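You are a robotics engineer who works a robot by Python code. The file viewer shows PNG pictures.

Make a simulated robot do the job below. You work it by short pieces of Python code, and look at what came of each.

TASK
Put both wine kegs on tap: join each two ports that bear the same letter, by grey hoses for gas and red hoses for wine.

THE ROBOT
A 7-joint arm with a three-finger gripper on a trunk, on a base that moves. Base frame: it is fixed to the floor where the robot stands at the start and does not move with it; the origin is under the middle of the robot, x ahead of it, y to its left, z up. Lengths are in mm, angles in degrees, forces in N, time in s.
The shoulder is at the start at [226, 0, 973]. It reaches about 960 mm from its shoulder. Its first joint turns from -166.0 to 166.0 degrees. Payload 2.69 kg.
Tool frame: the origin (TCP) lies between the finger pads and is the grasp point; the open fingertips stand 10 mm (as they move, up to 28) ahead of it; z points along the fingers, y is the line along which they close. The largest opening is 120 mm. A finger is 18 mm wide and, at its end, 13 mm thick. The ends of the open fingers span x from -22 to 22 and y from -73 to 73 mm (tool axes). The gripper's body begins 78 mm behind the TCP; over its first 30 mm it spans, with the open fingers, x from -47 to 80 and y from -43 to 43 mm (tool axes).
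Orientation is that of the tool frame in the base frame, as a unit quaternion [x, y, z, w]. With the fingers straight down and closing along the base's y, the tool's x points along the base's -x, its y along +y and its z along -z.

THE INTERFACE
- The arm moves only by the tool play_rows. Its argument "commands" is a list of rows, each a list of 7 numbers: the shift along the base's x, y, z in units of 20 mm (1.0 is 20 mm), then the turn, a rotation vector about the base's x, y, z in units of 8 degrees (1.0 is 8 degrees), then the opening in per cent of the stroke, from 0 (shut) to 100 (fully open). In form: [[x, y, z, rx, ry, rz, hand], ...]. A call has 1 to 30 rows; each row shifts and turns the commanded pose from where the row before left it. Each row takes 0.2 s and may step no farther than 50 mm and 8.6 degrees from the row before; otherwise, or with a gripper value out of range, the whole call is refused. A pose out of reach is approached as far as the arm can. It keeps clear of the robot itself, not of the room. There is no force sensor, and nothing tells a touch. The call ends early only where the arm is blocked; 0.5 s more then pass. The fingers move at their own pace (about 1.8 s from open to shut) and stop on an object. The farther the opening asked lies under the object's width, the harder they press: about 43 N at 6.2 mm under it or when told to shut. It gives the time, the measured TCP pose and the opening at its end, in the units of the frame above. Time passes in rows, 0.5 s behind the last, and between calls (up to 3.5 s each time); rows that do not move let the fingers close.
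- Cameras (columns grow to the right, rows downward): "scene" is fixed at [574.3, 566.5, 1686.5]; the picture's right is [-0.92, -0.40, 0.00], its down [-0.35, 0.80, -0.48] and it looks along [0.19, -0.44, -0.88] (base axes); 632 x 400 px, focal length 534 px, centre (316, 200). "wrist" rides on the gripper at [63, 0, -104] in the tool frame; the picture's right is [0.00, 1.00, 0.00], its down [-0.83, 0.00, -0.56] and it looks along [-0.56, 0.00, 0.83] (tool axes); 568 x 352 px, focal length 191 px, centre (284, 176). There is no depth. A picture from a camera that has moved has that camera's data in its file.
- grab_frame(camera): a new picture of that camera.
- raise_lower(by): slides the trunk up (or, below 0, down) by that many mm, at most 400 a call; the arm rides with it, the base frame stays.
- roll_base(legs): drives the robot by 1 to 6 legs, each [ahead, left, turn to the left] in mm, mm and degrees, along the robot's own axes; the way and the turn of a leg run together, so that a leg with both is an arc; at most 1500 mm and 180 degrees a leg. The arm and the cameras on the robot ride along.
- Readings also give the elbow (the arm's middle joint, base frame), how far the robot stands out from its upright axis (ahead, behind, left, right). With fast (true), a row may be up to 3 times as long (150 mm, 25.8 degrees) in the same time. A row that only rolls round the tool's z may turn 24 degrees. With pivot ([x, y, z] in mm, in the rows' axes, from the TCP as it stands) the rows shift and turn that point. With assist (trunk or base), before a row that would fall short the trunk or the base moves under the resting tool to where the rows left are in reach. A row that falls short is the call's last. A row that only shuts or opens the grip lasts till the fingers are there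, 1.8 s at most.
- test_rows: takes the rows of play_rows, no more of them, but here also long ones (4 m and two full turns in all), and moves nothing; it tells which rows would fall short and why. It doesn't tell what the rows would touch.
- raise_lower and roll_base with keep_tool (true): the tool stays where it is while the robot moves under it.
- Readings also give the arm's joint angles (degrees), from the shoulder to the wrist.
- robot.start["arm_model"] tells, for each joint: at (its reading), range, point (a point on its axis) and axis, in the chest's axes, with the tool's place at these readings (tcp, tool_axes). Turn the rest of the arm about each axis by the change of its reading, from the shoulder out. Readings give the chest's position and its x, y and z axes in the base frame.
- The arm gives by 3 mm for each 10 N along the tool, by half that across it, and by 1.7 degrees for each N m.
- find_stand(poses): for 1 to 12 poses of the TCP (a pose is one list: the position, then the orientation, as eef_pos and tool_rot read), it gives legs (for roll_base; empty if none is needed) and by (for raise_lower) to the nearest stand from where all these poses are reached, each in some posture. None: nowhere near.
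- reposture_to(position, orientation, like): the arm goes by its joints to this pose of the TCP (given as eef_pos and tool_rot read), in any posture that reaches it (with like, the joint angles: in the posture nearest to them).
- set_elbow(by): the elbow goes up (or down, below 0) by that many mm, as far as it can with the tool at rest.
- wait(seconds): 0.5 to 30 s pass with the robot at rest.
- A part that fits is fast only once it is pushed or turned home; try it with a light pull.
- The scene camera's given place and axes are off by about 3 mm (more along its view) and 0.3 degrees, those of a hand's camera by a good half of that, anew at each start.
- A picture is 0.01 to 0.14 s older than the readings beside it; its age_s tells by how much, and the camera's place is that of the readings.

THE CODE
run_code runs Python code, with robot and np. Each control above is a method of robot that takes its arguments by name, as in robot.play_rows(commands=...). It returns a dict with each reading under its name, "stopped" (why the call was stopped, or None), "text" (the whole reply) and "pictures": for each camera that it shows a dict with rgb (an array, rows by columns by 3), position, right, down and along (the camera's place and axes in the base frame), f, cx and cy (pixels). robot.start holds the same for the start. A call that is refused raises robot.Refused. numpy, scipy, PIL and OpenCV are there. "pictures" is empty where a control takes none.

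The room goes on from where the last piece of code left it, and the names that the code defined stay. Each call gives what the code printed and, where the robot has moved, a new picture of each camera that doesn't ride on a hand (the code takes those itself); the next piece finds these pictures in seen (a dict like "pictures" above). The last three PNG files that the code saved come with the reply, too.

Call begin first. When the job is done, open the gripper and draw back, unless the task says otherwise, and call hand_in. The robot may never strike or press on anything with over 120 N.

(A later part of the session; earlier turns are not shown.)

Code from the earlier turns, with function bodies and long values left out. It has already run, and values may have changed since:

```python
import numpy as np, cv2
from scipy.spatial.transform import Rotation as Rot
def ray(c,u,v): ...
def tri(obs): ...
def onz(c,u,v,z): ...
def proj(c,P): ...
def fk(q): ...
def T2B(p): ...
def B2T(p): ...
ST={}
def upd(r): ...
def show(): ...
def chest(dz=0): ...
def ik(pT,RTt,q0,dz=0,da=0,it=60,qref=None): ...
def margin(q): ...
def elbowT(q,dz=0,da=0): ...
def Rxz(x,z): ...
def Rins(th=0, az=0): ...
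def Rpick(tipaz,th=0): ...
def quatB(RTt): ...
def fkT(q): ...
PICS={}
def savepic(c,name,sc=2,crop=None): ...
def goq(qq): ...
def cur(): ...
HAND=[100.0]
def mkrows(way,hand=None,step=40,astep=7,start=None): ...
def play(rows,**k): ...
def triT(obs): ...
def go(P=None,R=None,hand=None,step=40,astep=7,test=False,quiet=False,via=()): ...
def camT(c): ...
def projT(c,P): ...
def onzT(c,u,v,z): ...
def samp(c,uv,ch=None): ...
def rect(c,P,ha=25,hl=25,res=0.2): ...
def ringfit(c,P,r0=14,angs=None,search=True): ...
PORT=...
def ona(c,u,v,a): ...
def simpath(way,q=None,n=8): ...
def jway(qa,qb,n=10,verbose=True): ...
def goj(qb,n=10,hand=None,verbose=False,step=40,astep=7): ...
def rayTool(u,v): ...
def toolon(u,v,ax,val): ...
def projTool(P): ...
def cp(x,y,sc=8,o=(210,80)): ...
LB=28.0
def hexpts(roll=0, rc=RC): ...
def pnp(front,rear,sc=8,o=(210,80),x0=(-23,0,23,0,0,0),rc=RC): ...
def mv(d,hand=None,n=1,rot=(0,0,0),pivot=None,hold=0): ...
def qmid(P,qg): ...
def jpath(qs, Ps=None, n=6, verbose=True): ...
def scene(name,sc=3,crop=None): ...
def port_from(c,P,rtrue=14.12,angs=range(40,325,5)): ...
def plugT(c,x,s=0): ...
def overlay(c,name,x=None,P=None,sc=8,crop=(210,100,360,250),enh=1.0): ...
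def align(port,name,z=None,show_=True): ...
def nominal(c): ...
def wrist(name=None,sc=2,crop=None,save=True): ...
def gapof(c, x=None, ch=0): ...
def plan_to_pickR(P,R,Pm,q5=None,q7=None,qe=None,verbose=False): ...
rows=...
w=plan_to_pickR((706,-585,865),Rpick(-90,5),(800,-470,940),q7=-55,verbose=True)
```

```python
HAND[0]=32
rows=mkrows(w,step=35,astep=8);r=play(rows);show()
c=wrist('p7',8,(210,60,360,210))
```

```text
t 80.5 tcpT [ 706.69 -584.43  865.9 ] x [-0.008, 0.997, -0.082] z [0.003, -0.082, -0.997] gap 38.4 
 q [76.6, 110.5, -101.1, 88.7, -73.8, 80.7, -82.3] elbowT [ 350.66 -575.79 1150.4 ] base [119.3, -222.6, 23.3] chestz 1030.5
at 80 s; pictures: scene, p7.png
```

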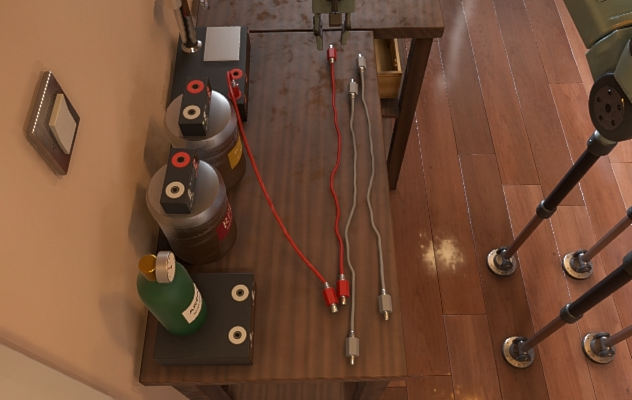

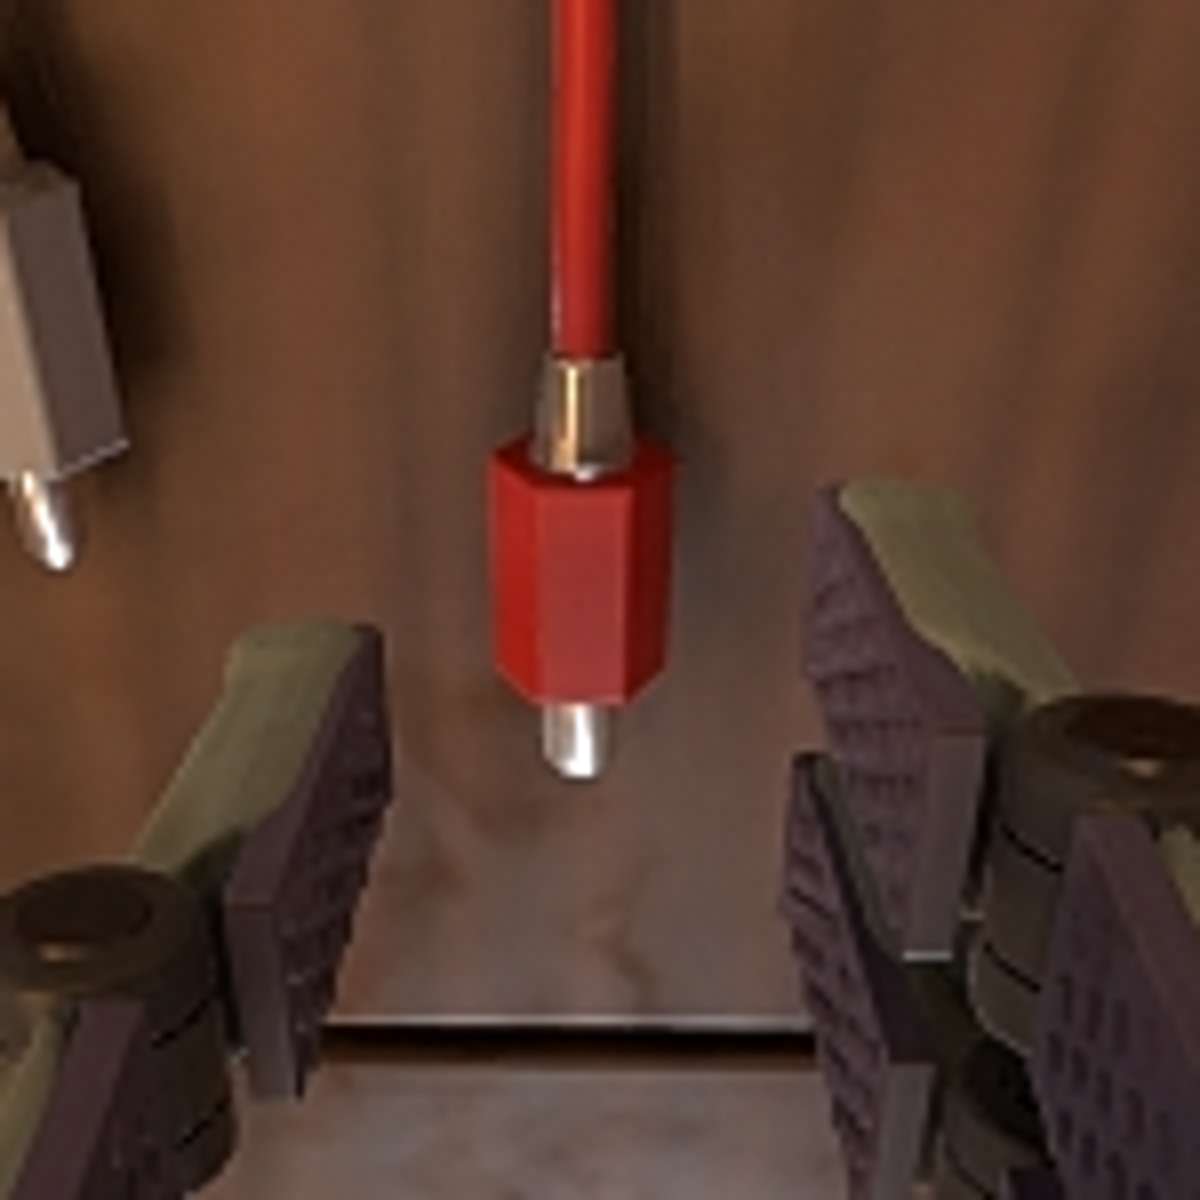

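```python
ZAX=789.0
def plug_on_table(c,fl,fr,rl,rr,o,sc=8,z=ZAX):
    P=[onzT(c,*cp(*p_,sc,o),z) for p_ in (fl,fr,rl,rr)]
    f=(P[0]+P[1])/2;r=(P[2]+P[3])/2;d=f-r;L=np.linalg.norm(d);d/=L
    az=np.degrees(np.arctan2(d[1],d[0]));face=(f+r)/2+d*LB/2
    print('face',face,'az',round(az,1),'len',round(L,1),'w',round(np.linalg.norm(P[0]-P[1]),1),round(np.linalg.norm(P[2]-P[3]),1));return face,az
def grasp_tcp(face,az,xg=-23,th=5):
    R=Rpick(az,th);P=np.array(face)-R@np.array([xg,0,23.]);return P,R
face,az=plug_on_table(PICS['p7'],(497,668),(668,668),(490,458),(677,457),(210,60))
P,R=grasp_tcp(face,az);print(P)
go(P+[0,0,9],R,step=15)
c=wrist('p8',8,(210,80,360,230))
```

```text
face [ 705.83 -609.76  789.  ] az -90.0 len 28.0 w 22.1 22.1
[ 705.84 -584.84  809.91]
t 81.7 tcpT [ 704.2  -584.84  819.9 ] x [0.002, 0.996, -0.095] z [-0.003, -0.095, -0.995] gap 38.4 
 q [76.3, 107.5, -104.5, 90.4, -77.5, 77.0, -79.9] elbowT [ 349.59 -582.99 1130.  ] base [119.3, -222.6, 23.3] chestz 1030.5
at 82 s; pictures: scene, p8.png
```

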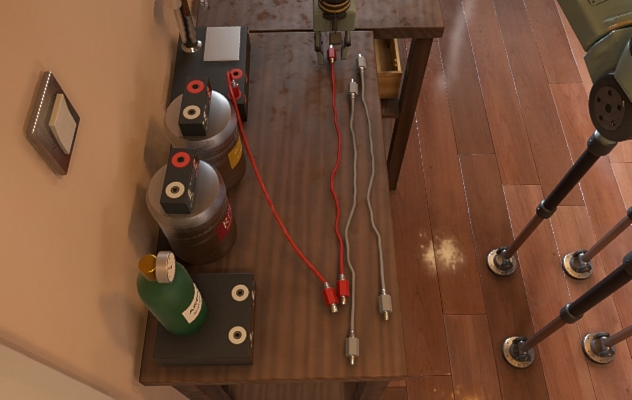

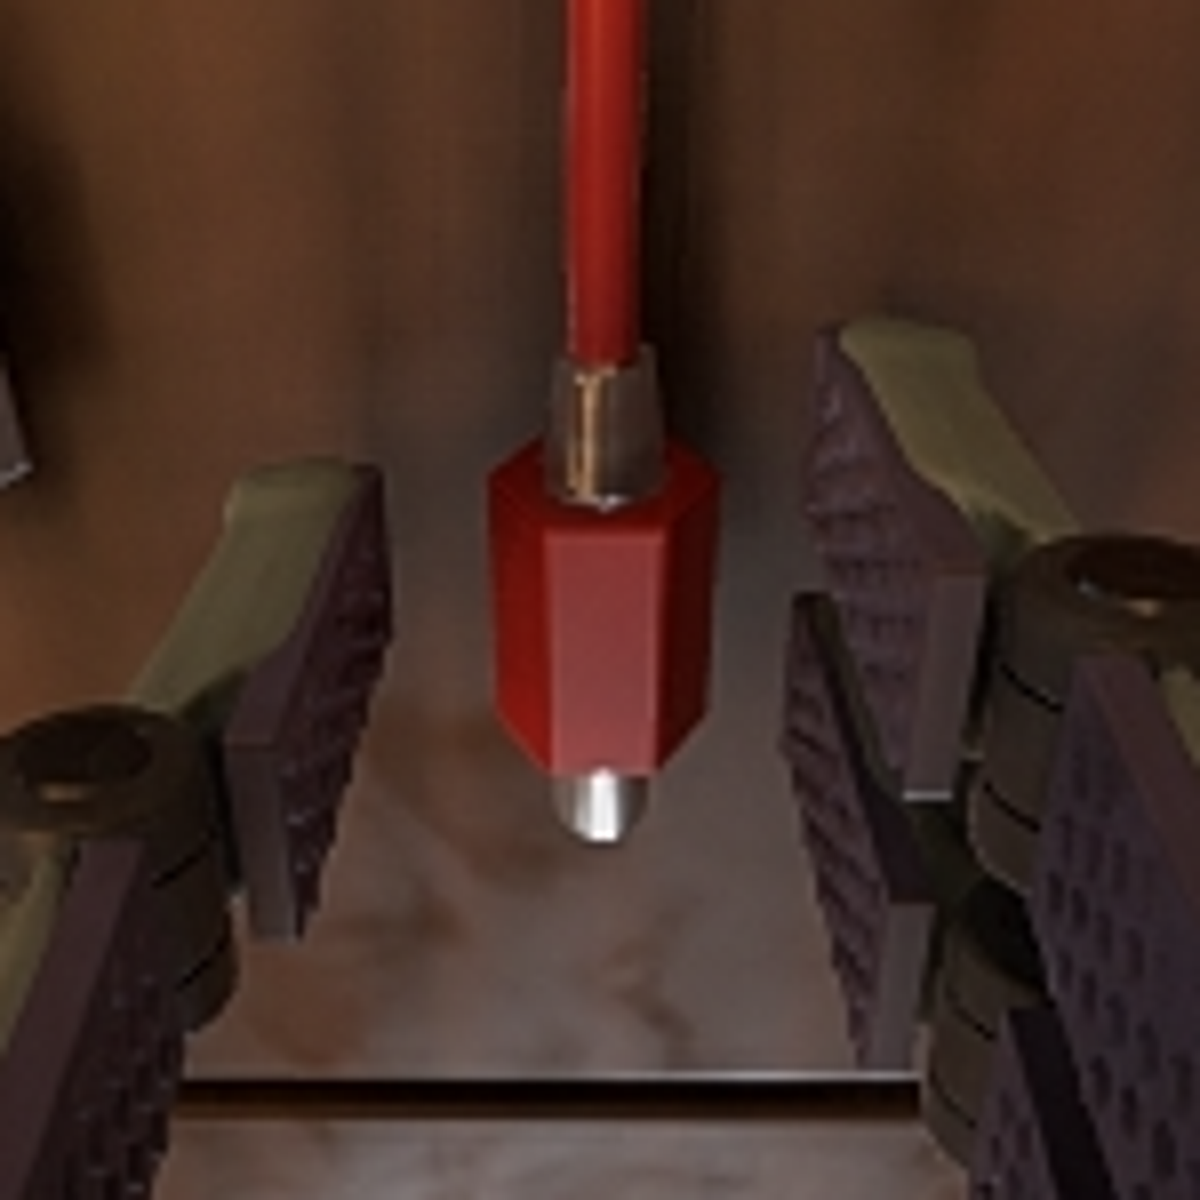

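```python
face,az=plug_on_table(PICS['p8'],(497,716),(708,716),(488,478),(722,477),(210,80))
P,R=grasp_tcp(face,az);d=P-cur()[0];print(d)
mv(d,n=3,hold=2)
mv((0,0,0),hand=0,hold=2)
mv((0,3,25),n=4,hold=2)
c=wrist('p9',8,(210,80,360,230))
```

```text
face [ 705.15 -610.08  789.  ] az -90.4 len 28.2 w 22.3 22.0
[ 1.11 -0.32 -9.99]
asked [ 1.11 -0.32 -9.99] got [  1.78   0.29 -10.2 ] tcp [ 705.97 -584.55  809.7 ] x [0.004, 0.996, -0.094] z [-0.002, -0.094, -0.996] gap 37.8 chestz 1031.0
asked [0. 0. 0.] got [ 0.31  0.19 -0.3 ] tcp [ 706.28 -584.36  809.4 ] x [0.002, 0.996, -0.092] z [-0.007, -0.092, -0.996] gap 21.7 chestz 1030.9
asked [ 0.  3. 25.] got [ 0.61  1.59 23.7 ] tcp [ 706.89 -582.77  833.1 ] x [0.002, 0.996, -0.092] z [-0.007, -0.092, -0.996] gap 0.1 chestz 1030.9
at 86 s; pictures: scene, p9.png
```

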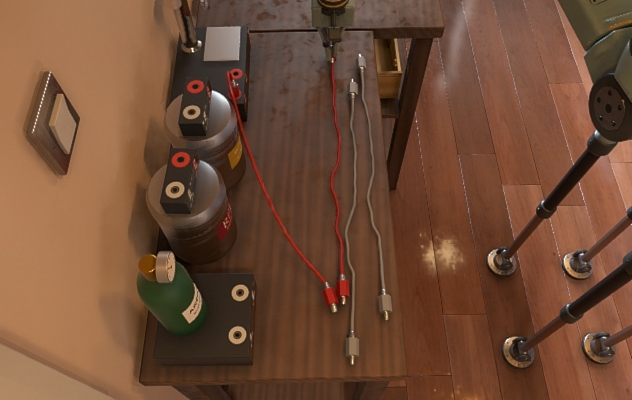

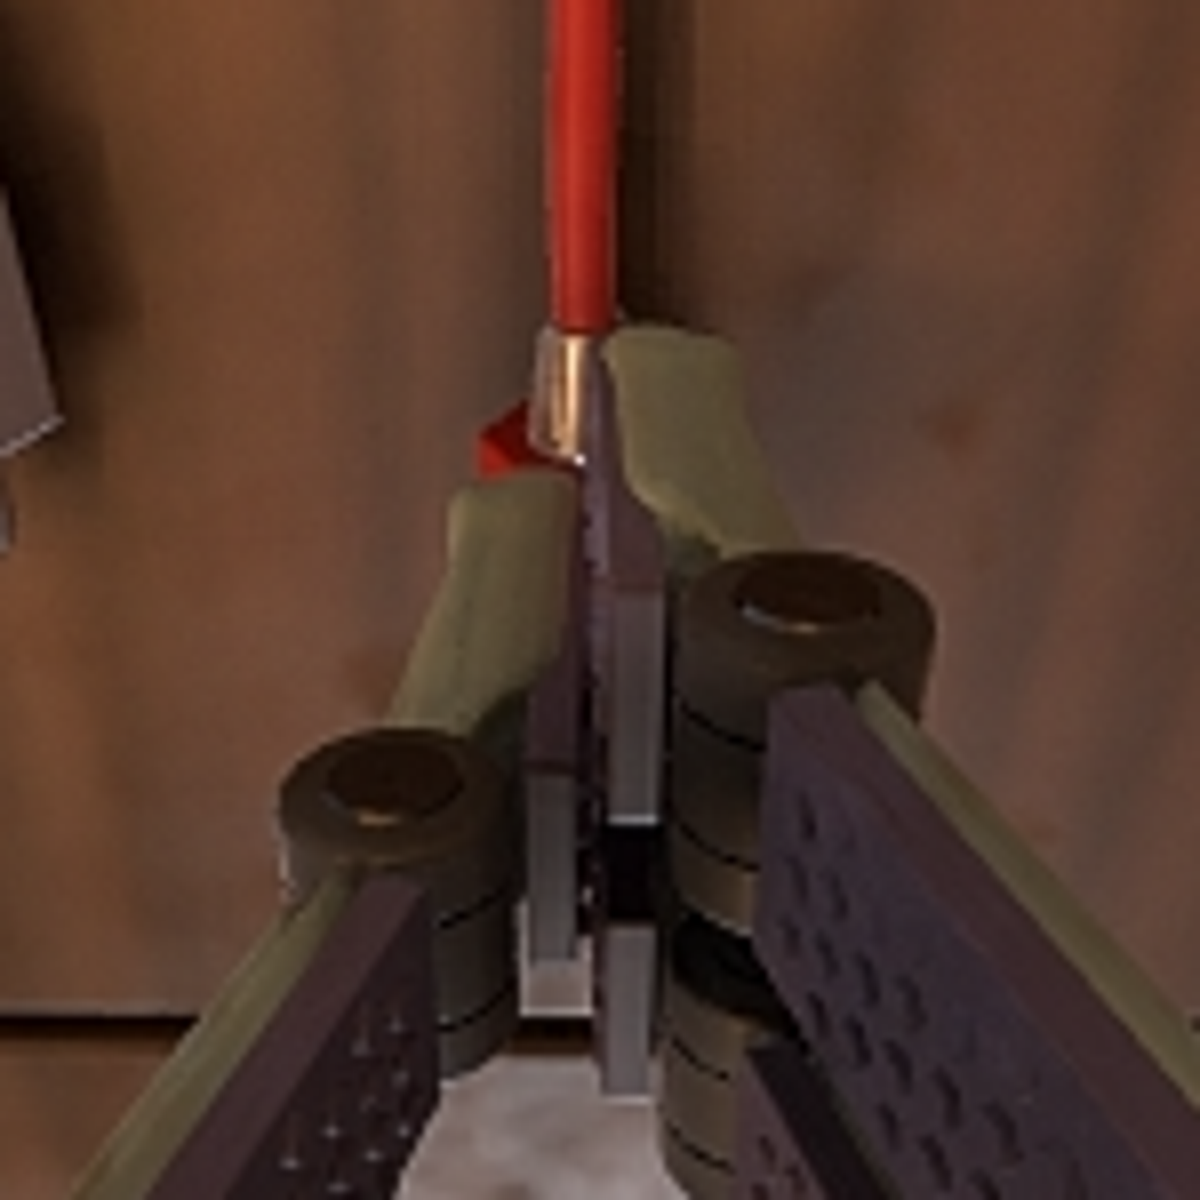

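```python
mv((0,0,0),hand=32,hold=1)
go((705.5,-587,822),Rpick(-90,0),step=15)
c=wrist('p10',8,(210,80,360,230))
```

```text
asked [0. 0. 0.] got [-0.09  0.04  0.  ] tcp [ 706.8  -582.73  833.1 ] x [0.002, 0.996, -0.092] z [-0.007, -0.092, -0.996] gap 37.8 chestz 1030.9
t 87.5 tcpT [ 705.01 -585.21  821.4 ] x [0.003, 1.0, -0.001] z [0.003, -0.001, -1.0] gap 37.8 
 q [77.0, 105.5, -102.7, 87.1, -73.6, 78.6, -84.1] elbowT [ 350.77 -584.73 1119.7 ] base [119.4, -222.6, 23.3] chestz 1030.9
at 87 s; pictures: scene, p10.png
```

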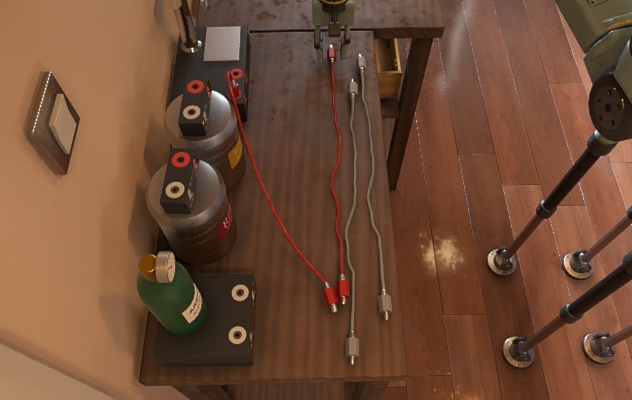

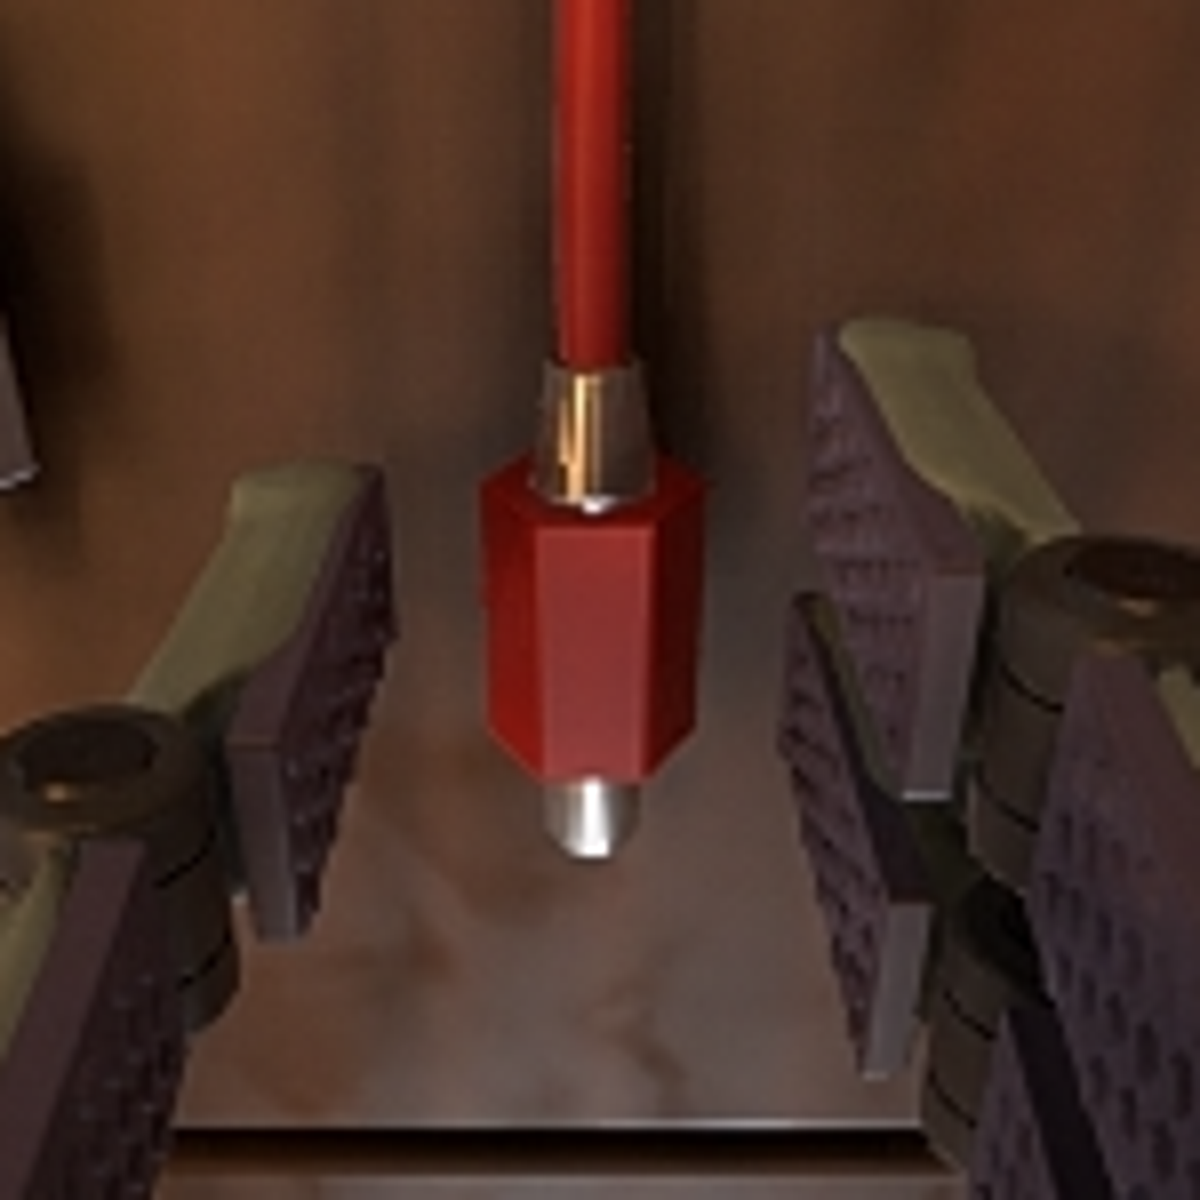

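```python
def grasp_tcp(face,az,xg=-21.5,th=0):
    R=Rpick(az,th);P=np.array(face)-R@np.array([xg,0,19.]);return P,R
face,az=plug_on_table(PICS['p10'],(489,735),(697,733),(479,487),(709,484),(210,80))
P,R=grasp_tcp(face,az);P[2]=805.5;d=P-cur()[0];print(d)
mv(d,n=4,hold=2)
mv((0,0,0),hand=0,hold=2)
c=wrist('p11',8,(210,80,360,230))
mv((0,3,25),n=5,hold=2)
c=wrist('p12',8,(210,80,360,230))
```

```text
face [ 705.14 -609.2   789.  ] az -90.3 len 28.2 w 22.1 22.0
[  0.25  -2.49 -15.9 ]
asked [  0.25  -2.49 -15.9 ] got [  0.26  -3.3  -11.9 ] tcp [ 705.27 -588.52  809.5 ] x [0.003, 1.0, -0.001] z [0.003, -0.001, -1.0] gap 37.8 chestz 1031.0
asked [0. 0. 0.] got [-0.04 -0.09 -0.3 ] tcp [ 705.23 -588.61  809.2 ] x [0.006, 1.0, -0.002] z [0.001, -0.002, -1.0] gap 21.6 chestz 1030.9
asked [ 0.  3. 25.] got [ 0.68  3.43 22.2 ] tcp [ 705.91 -585.18  831.4 ] x [0.006, 1.0, -0.002] z [0.001, -0.002, -1.0] gap 21.6 chestz 1030.9
at 92 s; pictures: scene, p11.png, p12.png
```

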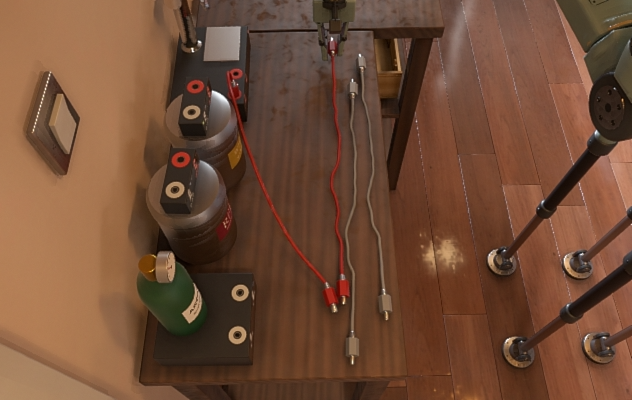

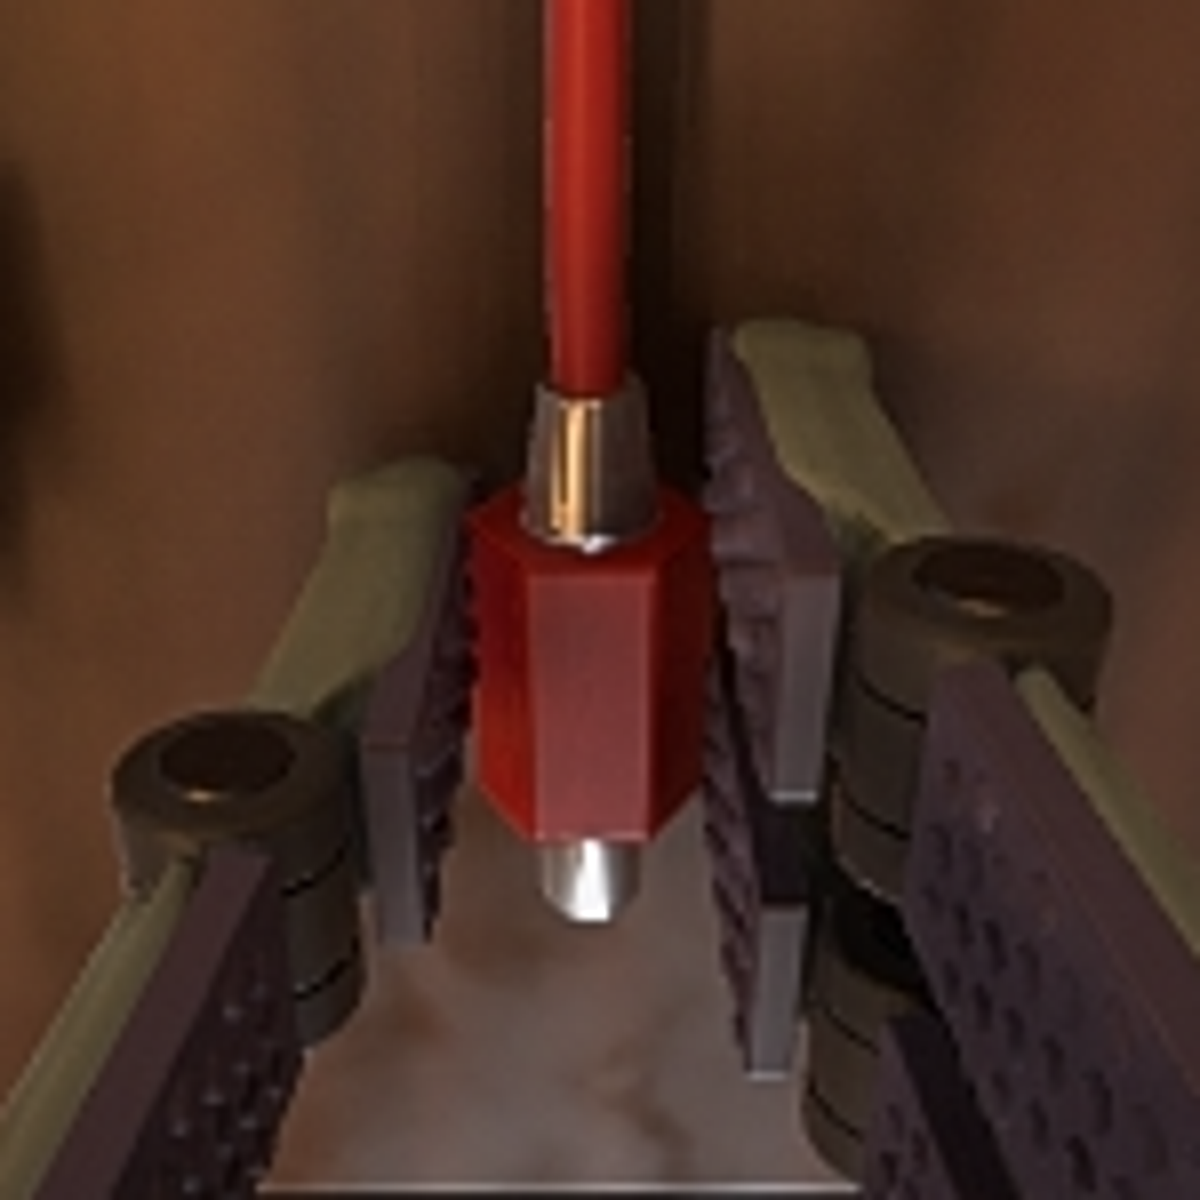

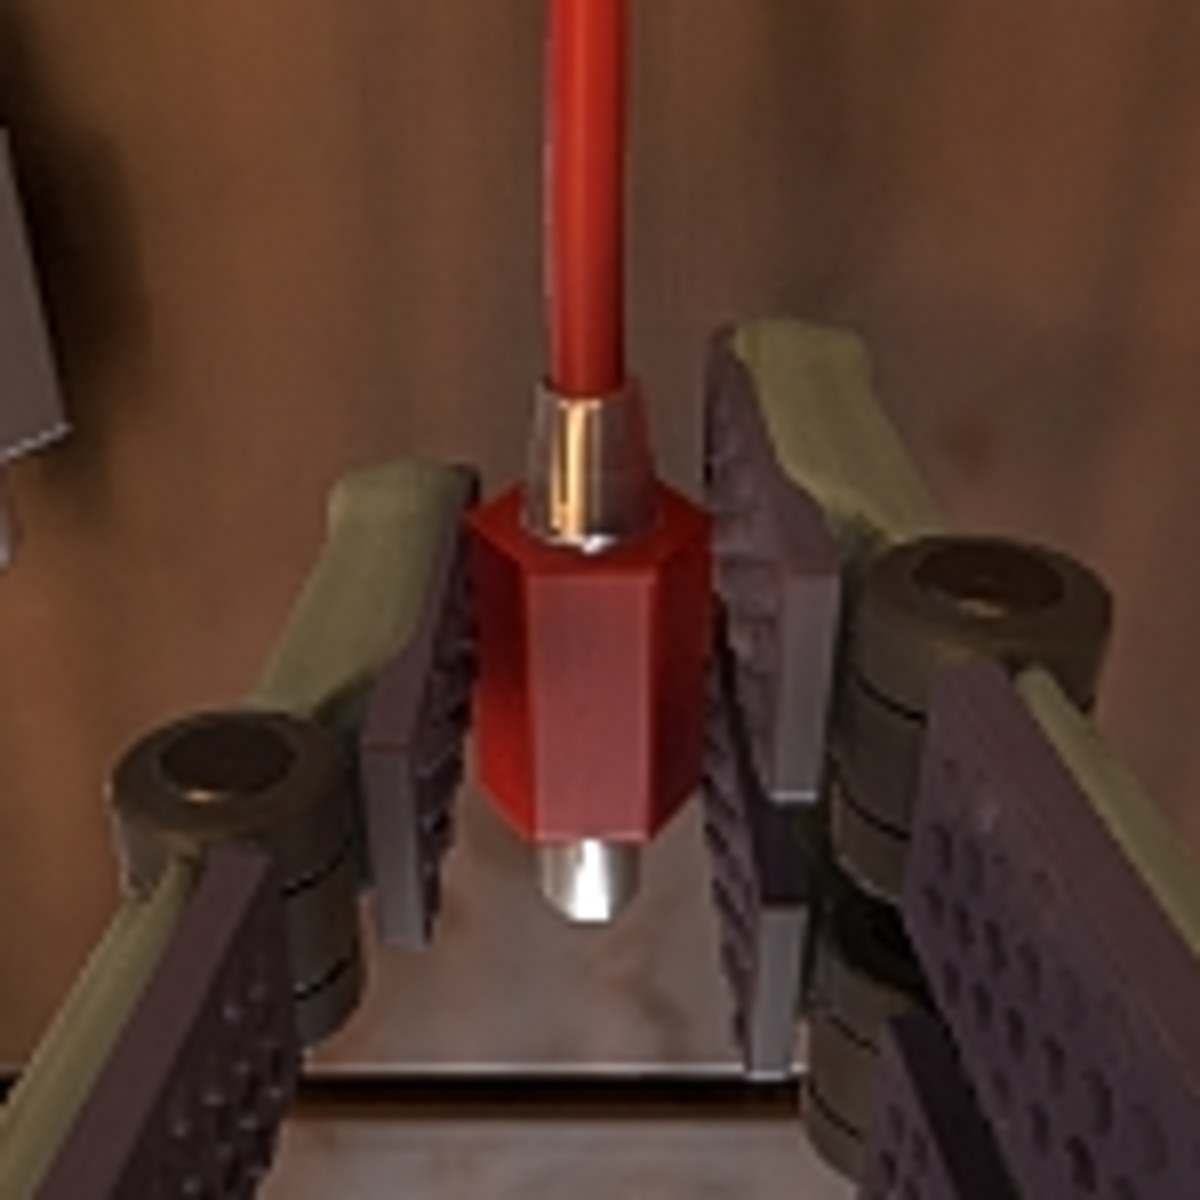

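```python
GR,e=pnp({0:(478,787),1:(533,841),2:(648,839),3:(702,785)},{0:(468,519),1:(527,576),2:(656,574),3:(714,517)});print(GR,e)
go((740,-560,875),Rpick(-90,0),step=20)
def plan_R_to_ins(Pi,Ri,Pm):
    qc=np.array(ST['joint angles'])
    qi,e=ik(Pi,Ri,[88,105,-112,120,-30,-38,-50],qref=np.array([88,103,-112,120,-30,-35,-55]))
    qm=qmid(Pm,[92,105,-103,112,-33,0,-60])
    return jpath([qc,qm],n=8,verbose=False)+jpath([qm,qi],n=4,verbose=False)
w=plan_R_to_ins((820,-490,915),Rins(0),(810,-485,930))
rows=mkrows(w,step=25,astep=6.5);t=robot.test_rows(commands=rows[:30])['text'];print(len(rows),t)
if 'every row' in t:
    play(rows);show();c=wrist('i17',3)
```

```text
[-22.27  -0.2   20.53   0.75   0.08   0.11] 0.3362930014236891
t 93.2 tcpT [ 741.65 -561.09  874.5 ] x [-0.004, 1.0, -0.001] z [0.003, -0.001, -1.0] gap 21.6 
 q [71.2, 108.4, -99.7, 81.3, -70.3, 83.7, -83.7] elbowT [ 380.4  -569.29 1137.4 ] base [119.3, -222.6, 23.3] chestz 1030.9
24 every row is in reach
t 99.2 tcpT [ 819.11 -489.83  915.1 ] x [-0.002, -0.004, 1.0] z [1.0, 0.006, 0.002] gap 21.6 
 q [85.8, 28.3, -62.2, 117.8, -136.0, 37.8, -9.5] elbowT [ 281.71 -434.15  719.6 ] base [119.3, -222.6, 23.3] chestz 1030.1
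at 100 s; pictures: scene, i17.png
```

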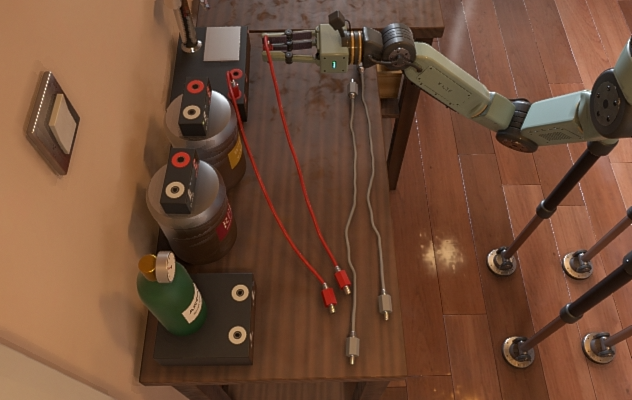

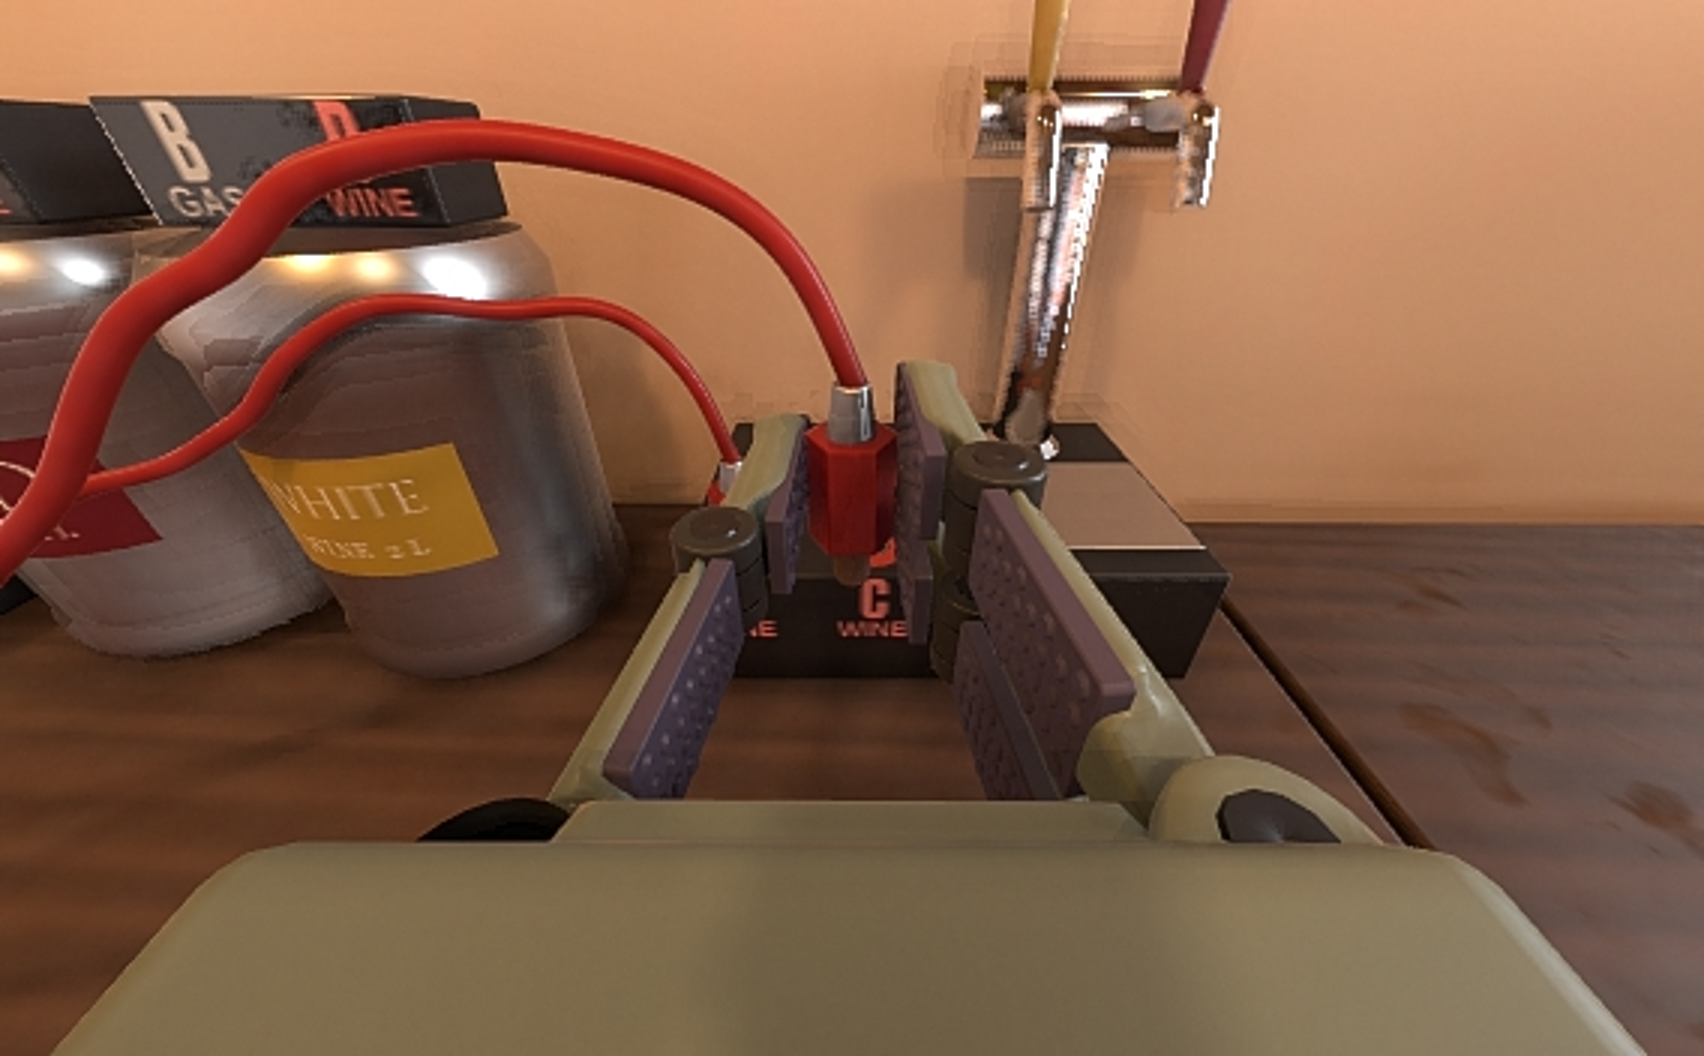

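```python
def swivel(P,R,q0,dirn,n=40,stepdeg=4):
    q,e=ik(P,R,q0);out=[q.copy()];prev=None
    for i in range(n):
        p_,R_,pts,axs=fk(q);J=np.r_[np.cross(axs,p_-pts).T/300,axs.T]
        nv=np.linalg.svd(J)[2][-1]
        if prev is None: nv*=np.sign(nv[2])*dirn
        else: nv*=np.sign(nv@prev)
        prev=nv;q,e=ik(P,R,q+nv*stepdeg*2)
        if e>3e-3 or margin(q)<0.5: break
        out.append(q.copy())
    return out
qc=np.array(ST['joint angles'])
for P in [(819,-490,915),(890,-498,862)]:
  print(P)
  for dirn in (-1,1):
    for q in swivel(P,Rins(0),qc,dirn)[::3]: print('  ',dirn,np.round(q),np.round(elbowT(q)))
```

```text
(819, -490, 915)
   -1 [  86.   28.  -62.  118. -137.   38.   -9.] [ 284. -434.  720.]
   -1 [  93.   38.  -74.  118. -142.   31.    5.] [ 261. -482.  751.]
   -1 [  96.   47.  -82.  118. -151.   26.   22.] [ 246. -522.  789.]
   -1 [  97.   55.  -88.  118. -163.   23.   40.] [ 238. -551.  826.]
   1 [  86.   28.  -62.  118. -137.   38.   -9.] [ 284. -434.  720.]
   1 [  74.   21.  -46.  118. -135.   44.  -18.] [ 307. -393.  703.]
   1 [  59.   17.  -29.  118. -134.   48.  -24.] [ 325. -363.  696.]
   1 [  44.   16.  -11.  118. -135.   51.  -29.] [ 340. -340.  693.]
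   1 [  28.   16.    6.  118. -135.   54.  -32.] [ 354. -320.  693.]
   1 [  13.   17.   24.  118. -135.   58.  -36.] [ 370. -298.  695.]
   1 [  -2.   20.   41.  118. -136.   62.  -41.] [ 390. -273.  701.]
   1 [ -15.   26.   58.  118. -138.   67.  -47.] [ 418. -239.  715.]
   1 [ -24.   36.   73.  118. -142.   74.  -57.] [ 459. -195.  746.]
   1 [ -28.   50.   84.  118. -148.   82.  -68.] [ 505. -156.  802.]
   1 [ -29.   65.   93.  118. -156.   89.  -81.] [ 546. -133.  874.]
(890, -498, 862)
   -1 [  76.   33.  -62.  102. -136.   26.  -11.] [ 319. -449.  736.]
   -1 [  81.   40.  -73.  102. -145.   20.    5.] [ 307. -487.  762.]
   -1 [  84.   47.  -80.  102. -156.   17.   23.] [ 301. -515.  788.]
   1 [  76.   33.  -62.  102. -136.   26.  -11.] [ 319. -449.  736.]
   1 [  66.   26.  -46.  102. -132.   31.  -23.] [ 335. -409.  718.]
   1 [  53.   22.  -29.  102. -131.   36.  -31.] [ 351. -375.  708.]
   1 [  39.   20.  -11.  102. -131.   41.  -37.] [ 366. -348.  704.]
   1 [  24.   20.    7.  102. -132.   44.  -42.] [ 381. -323.  704.]
   1 [  10.   21.   25.  102. -132.   48.  -46.] [ 397. -297.  707.]
   1 [  -4.   25.   42.  102. -134.   53.  -52.] [ 418. -267.  715.]
   1 [ -15.   32.   60.  102. -137.   59.  -60.] [ 447. -231.  733.]
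   1 [ -23.   42.   75.  102. -142.   66.  -69.] [ 485. -192.  770.]
   1 [ -25.   55.   87.  102. -149.   74.  -81.] [ 526. -162.  826.]
   1 [ -25.   69.   98.  102. -157.   80.  -93.] [ 562. -150.  896.]
at 100 s; pictures: none, as the robot has not moved
```

```python
upd(robot.set_elbow(by=65));show()
def tcp_for_tip(tip,R,x=None):
    x=GR if x is None else x
    Rp=Rot.from_rotvec(np.radians(x[3:])).as_matrix()
    return np.array(tip,float)-R@(x[:3]-15*Rp[:,0])
PORT.update(tC=(910,-498.5,838),tD=(910,-443.2,838),gA=(880,48.5,838),gB=(879,-22,838),kA=(963,-132,990),kC=(959.7,-186.7,990),kB=(952.3,-277.8,990),kD=(951,-332.5,990))
R=Rins(2);P=tcp_for_tip(np.array(PORT['tC'])+[0,0,13],R);print(P)
go(P,R,step=15,via=[(P+[-20,0,15],R)],test=True)
d=align(PORT['tC'],'i18')
```

```text
t 100.8 tcpT [ 818.94 -490.19  914.9 ] x [-0.0, -0.001, 1.0] z [1.0, 0.003, 0.0] gap 21.6 
 q [95.6, 46.7, -81.8, 117.8, -149.4, 25.8, 19.8] elbowT [ 246.31 -520.66  785.8 ] base [119.3, -222.6, 23.3] chestz 1030.3
[ 890.76 -498.73  888.96]
t 102.5 tcpT [ 888.71 -498.34  888.2 ] x [0.037, -0.005, 0.999] z [0.999, 0.002, -0.037] gap 21.6 
 q [82.0, 46.9, -74.5, 104.2, -148.3, 24.0, 16.3] elbowT [ 306.22 -519.06  790.4 ] base [119.3, -222.6, 23.3] chestz 1030.2
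ring on z [ 909.57 -498.04  838.  ] r 14.08 n 57 sd 0.15 -> by size [ 909.96 -498.04  837.63]
tip [ 907.89 -497.89  850.21] axis [ 0.04 -0.01  1.  ] port-tip [  1.69  -0.16 -12.21]
at 102 s; pictures: scene, i18.png
```

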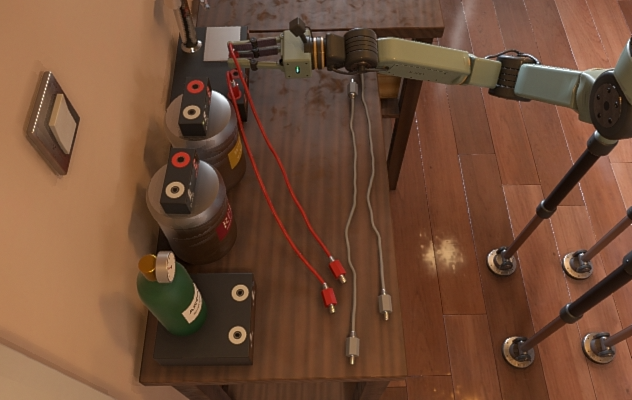

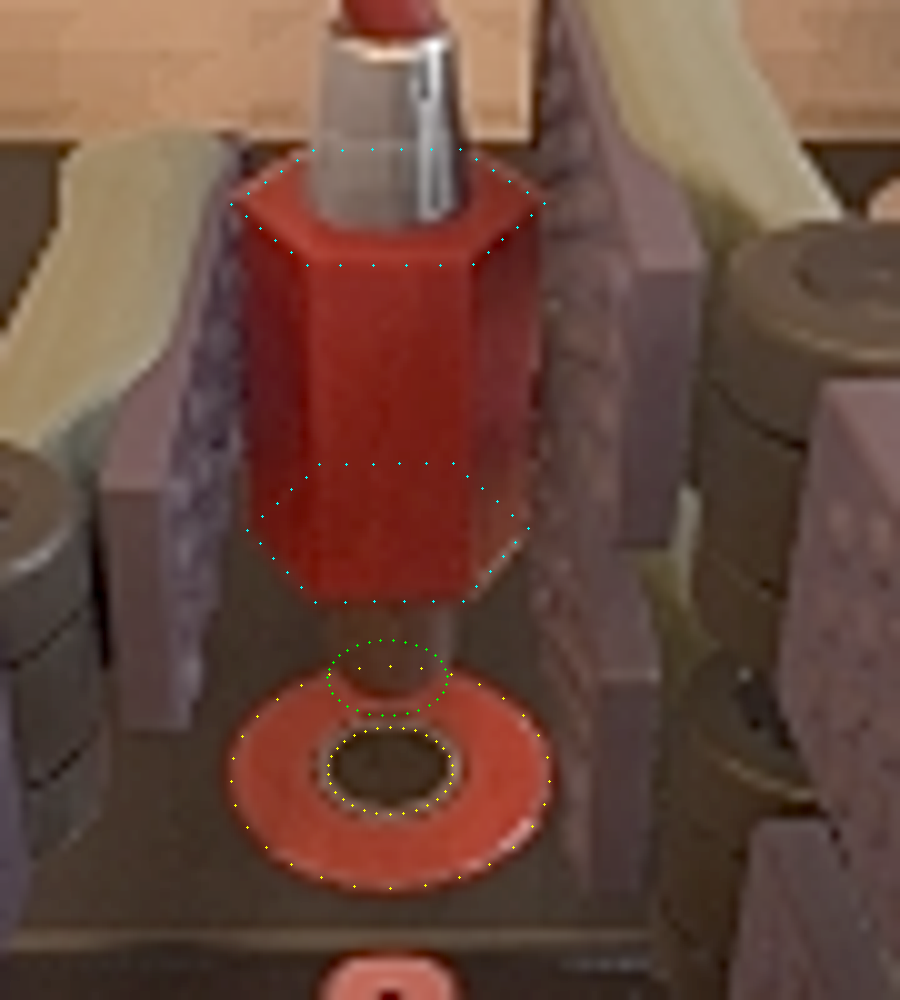

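```python
mv((2.3,-0.1,-10),n=3,hold=2)
d=align(PORT['tC'],'i19')
```

```text
asked [  2.3  -0.1 -10. ] got [ 4.32 -0.64 -9.7 ] tcp [ 893.03 -498.98  878.5 ] x [0.038, -0.004, 0.999] z [0.999, 0.003, -0.038] gap 21.6 chestz 1030.2
ring on z [ 910.37 -498.41  838.  ] r 14.13 n 37 sd 0.15 -> by size [ 910.3  -498.41  838.06]
tip [ 912.14 -498.54  840.47] axis [ 0.04 -0.01  1.  ] port-tip [-1.77  0.13 -2.47]
at 104 s; pictures: scene, i19.png
```

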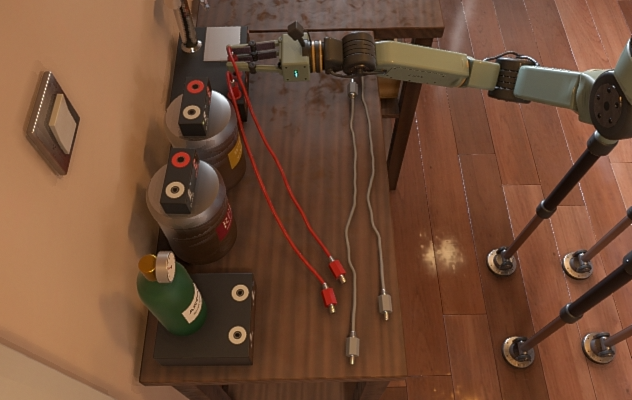

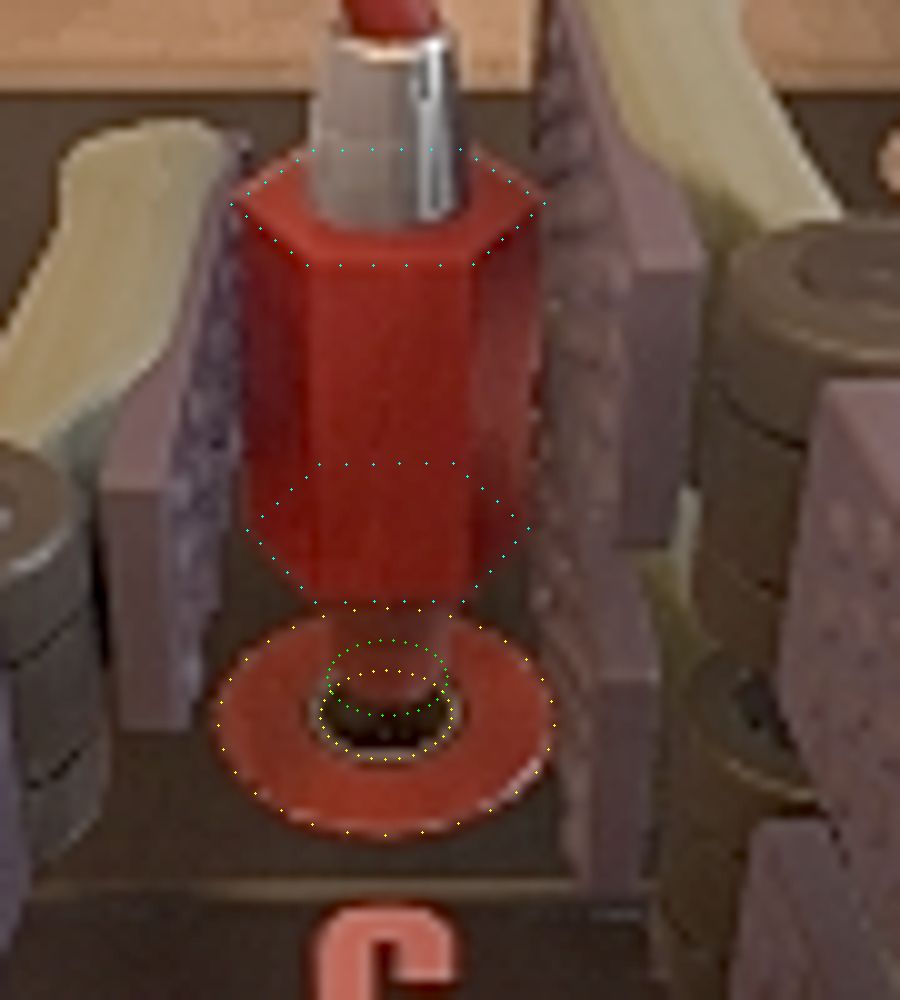

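```python
mv((-1.0,0,-1),n=1,hold=1)
mv((0,0,-7),n=4,hold=2)
d=align(PORT['tC'],'i20');print(gapof(PICS['i20']))
```

```text
asked [-1.  0. -1.] got [-0.94  0.1  -1.1 ] tcp [ 892.09 -498.88  877.4 ] x [0.041, -0.004, 0.999] z [0.999, 0.003, -0.041] gap 21.6 chestz 1030.2
asked [ 0.  0. -7.] got [-0.25 -0.55 -5.3 ] tcp [ 891.84 -499.43  872.1 ] x [0.034, -0.003, 0.999] z [0.999, 0.003, -0.034] gap 21.6 chestz 1030.2
ring on z [ 908.98 -499.43  838.  ] r 13.25 n 15 sd 0.13 -> by size [ 916.84 -499.4   831.35]
tip [ 911.11 -499.03  834.15] axis [ 0.03 -0.    1.  ] port-tip [-2.13 -0.4   3.85]
[12.4 12.4 24.3 13.  12.5]
at 105 s; pictures: scene, i20.png
```

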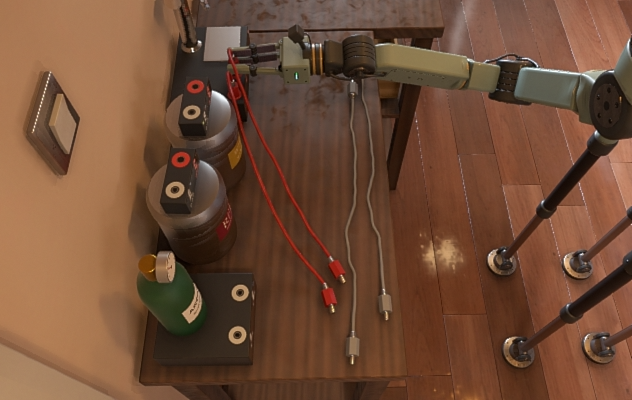

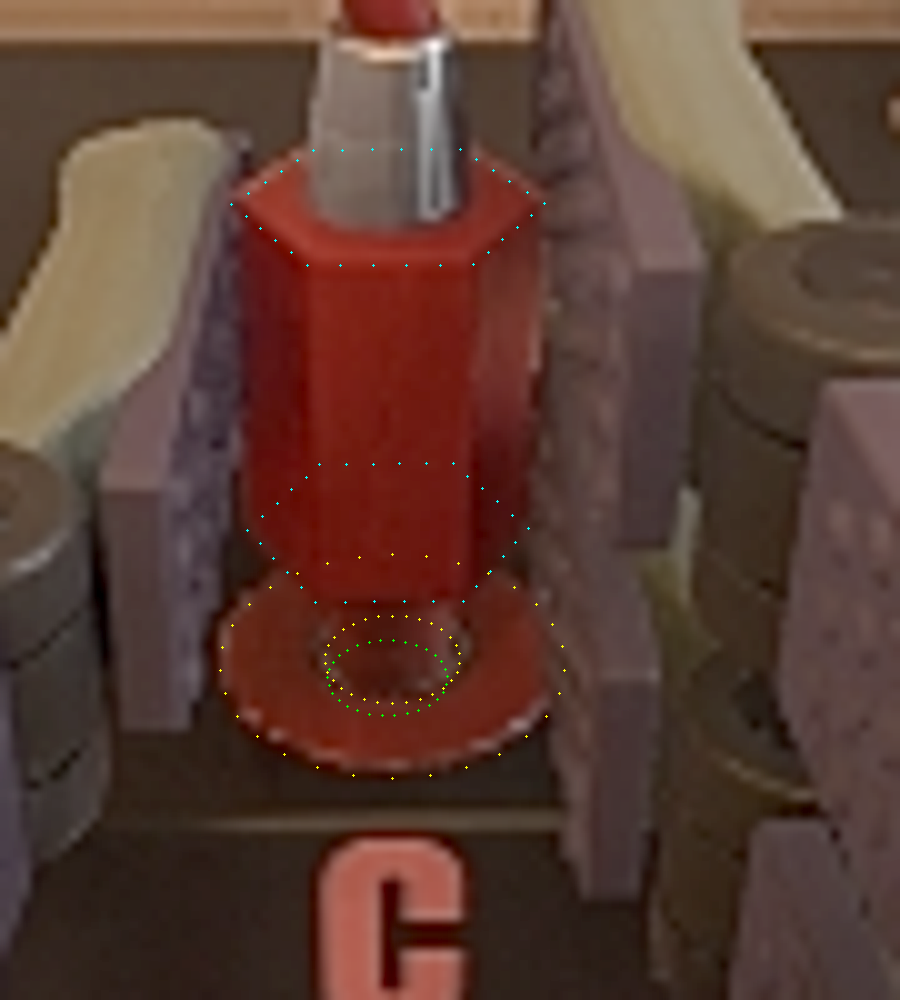

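```python
for k in range(3):
    mv((0,0,-4),n=2,hold=1)
    c=wrist('t',save=False);print(gapof(c))
d=align(PORT['tC'],'i21')
scene('s3',6,(195,10,435,130));
```

```text
asked [ 0.  0. -4.] got [ 1.44 -0.21 -2.9 ] tcp [ 893.28 -499.64  869.2 ] x [0.029, -0.005, 1.0] z [1.0, 0.003, -0.029] gap 21.6 chestz 1030.2
[10.4 10.3 22.2 10.3 10.4]
asked [ 0.  0. -4.] got [-0.56  0.69 -2.2 ] tcp [ 892.72 -498.95  867.  ] x [0.029, -0.005, 1.0] z [1.0, 0.006, -0.029] gap 21.6 chestz 1030.3
[ 7.4  7.3 18.  23.9  7.4]
asked [ 0.  0. -4.] got [-0.56 -0.51 -2.3 ] tcp [ 892.15 -499.46  864.7 ] x [0.024, -0.004, 1.0] z [1.0, 0.006, -0.024] gap 21.6 chestz 1030.5
[ 5.5  5.4 16.9 21.7  5.4]
tip [ 911.81 -498.97  826.95] axis [ 0.02 -0.01  1.  ] port-tip None
at 109 s; pictures: scene, i21.png, s3.png
```

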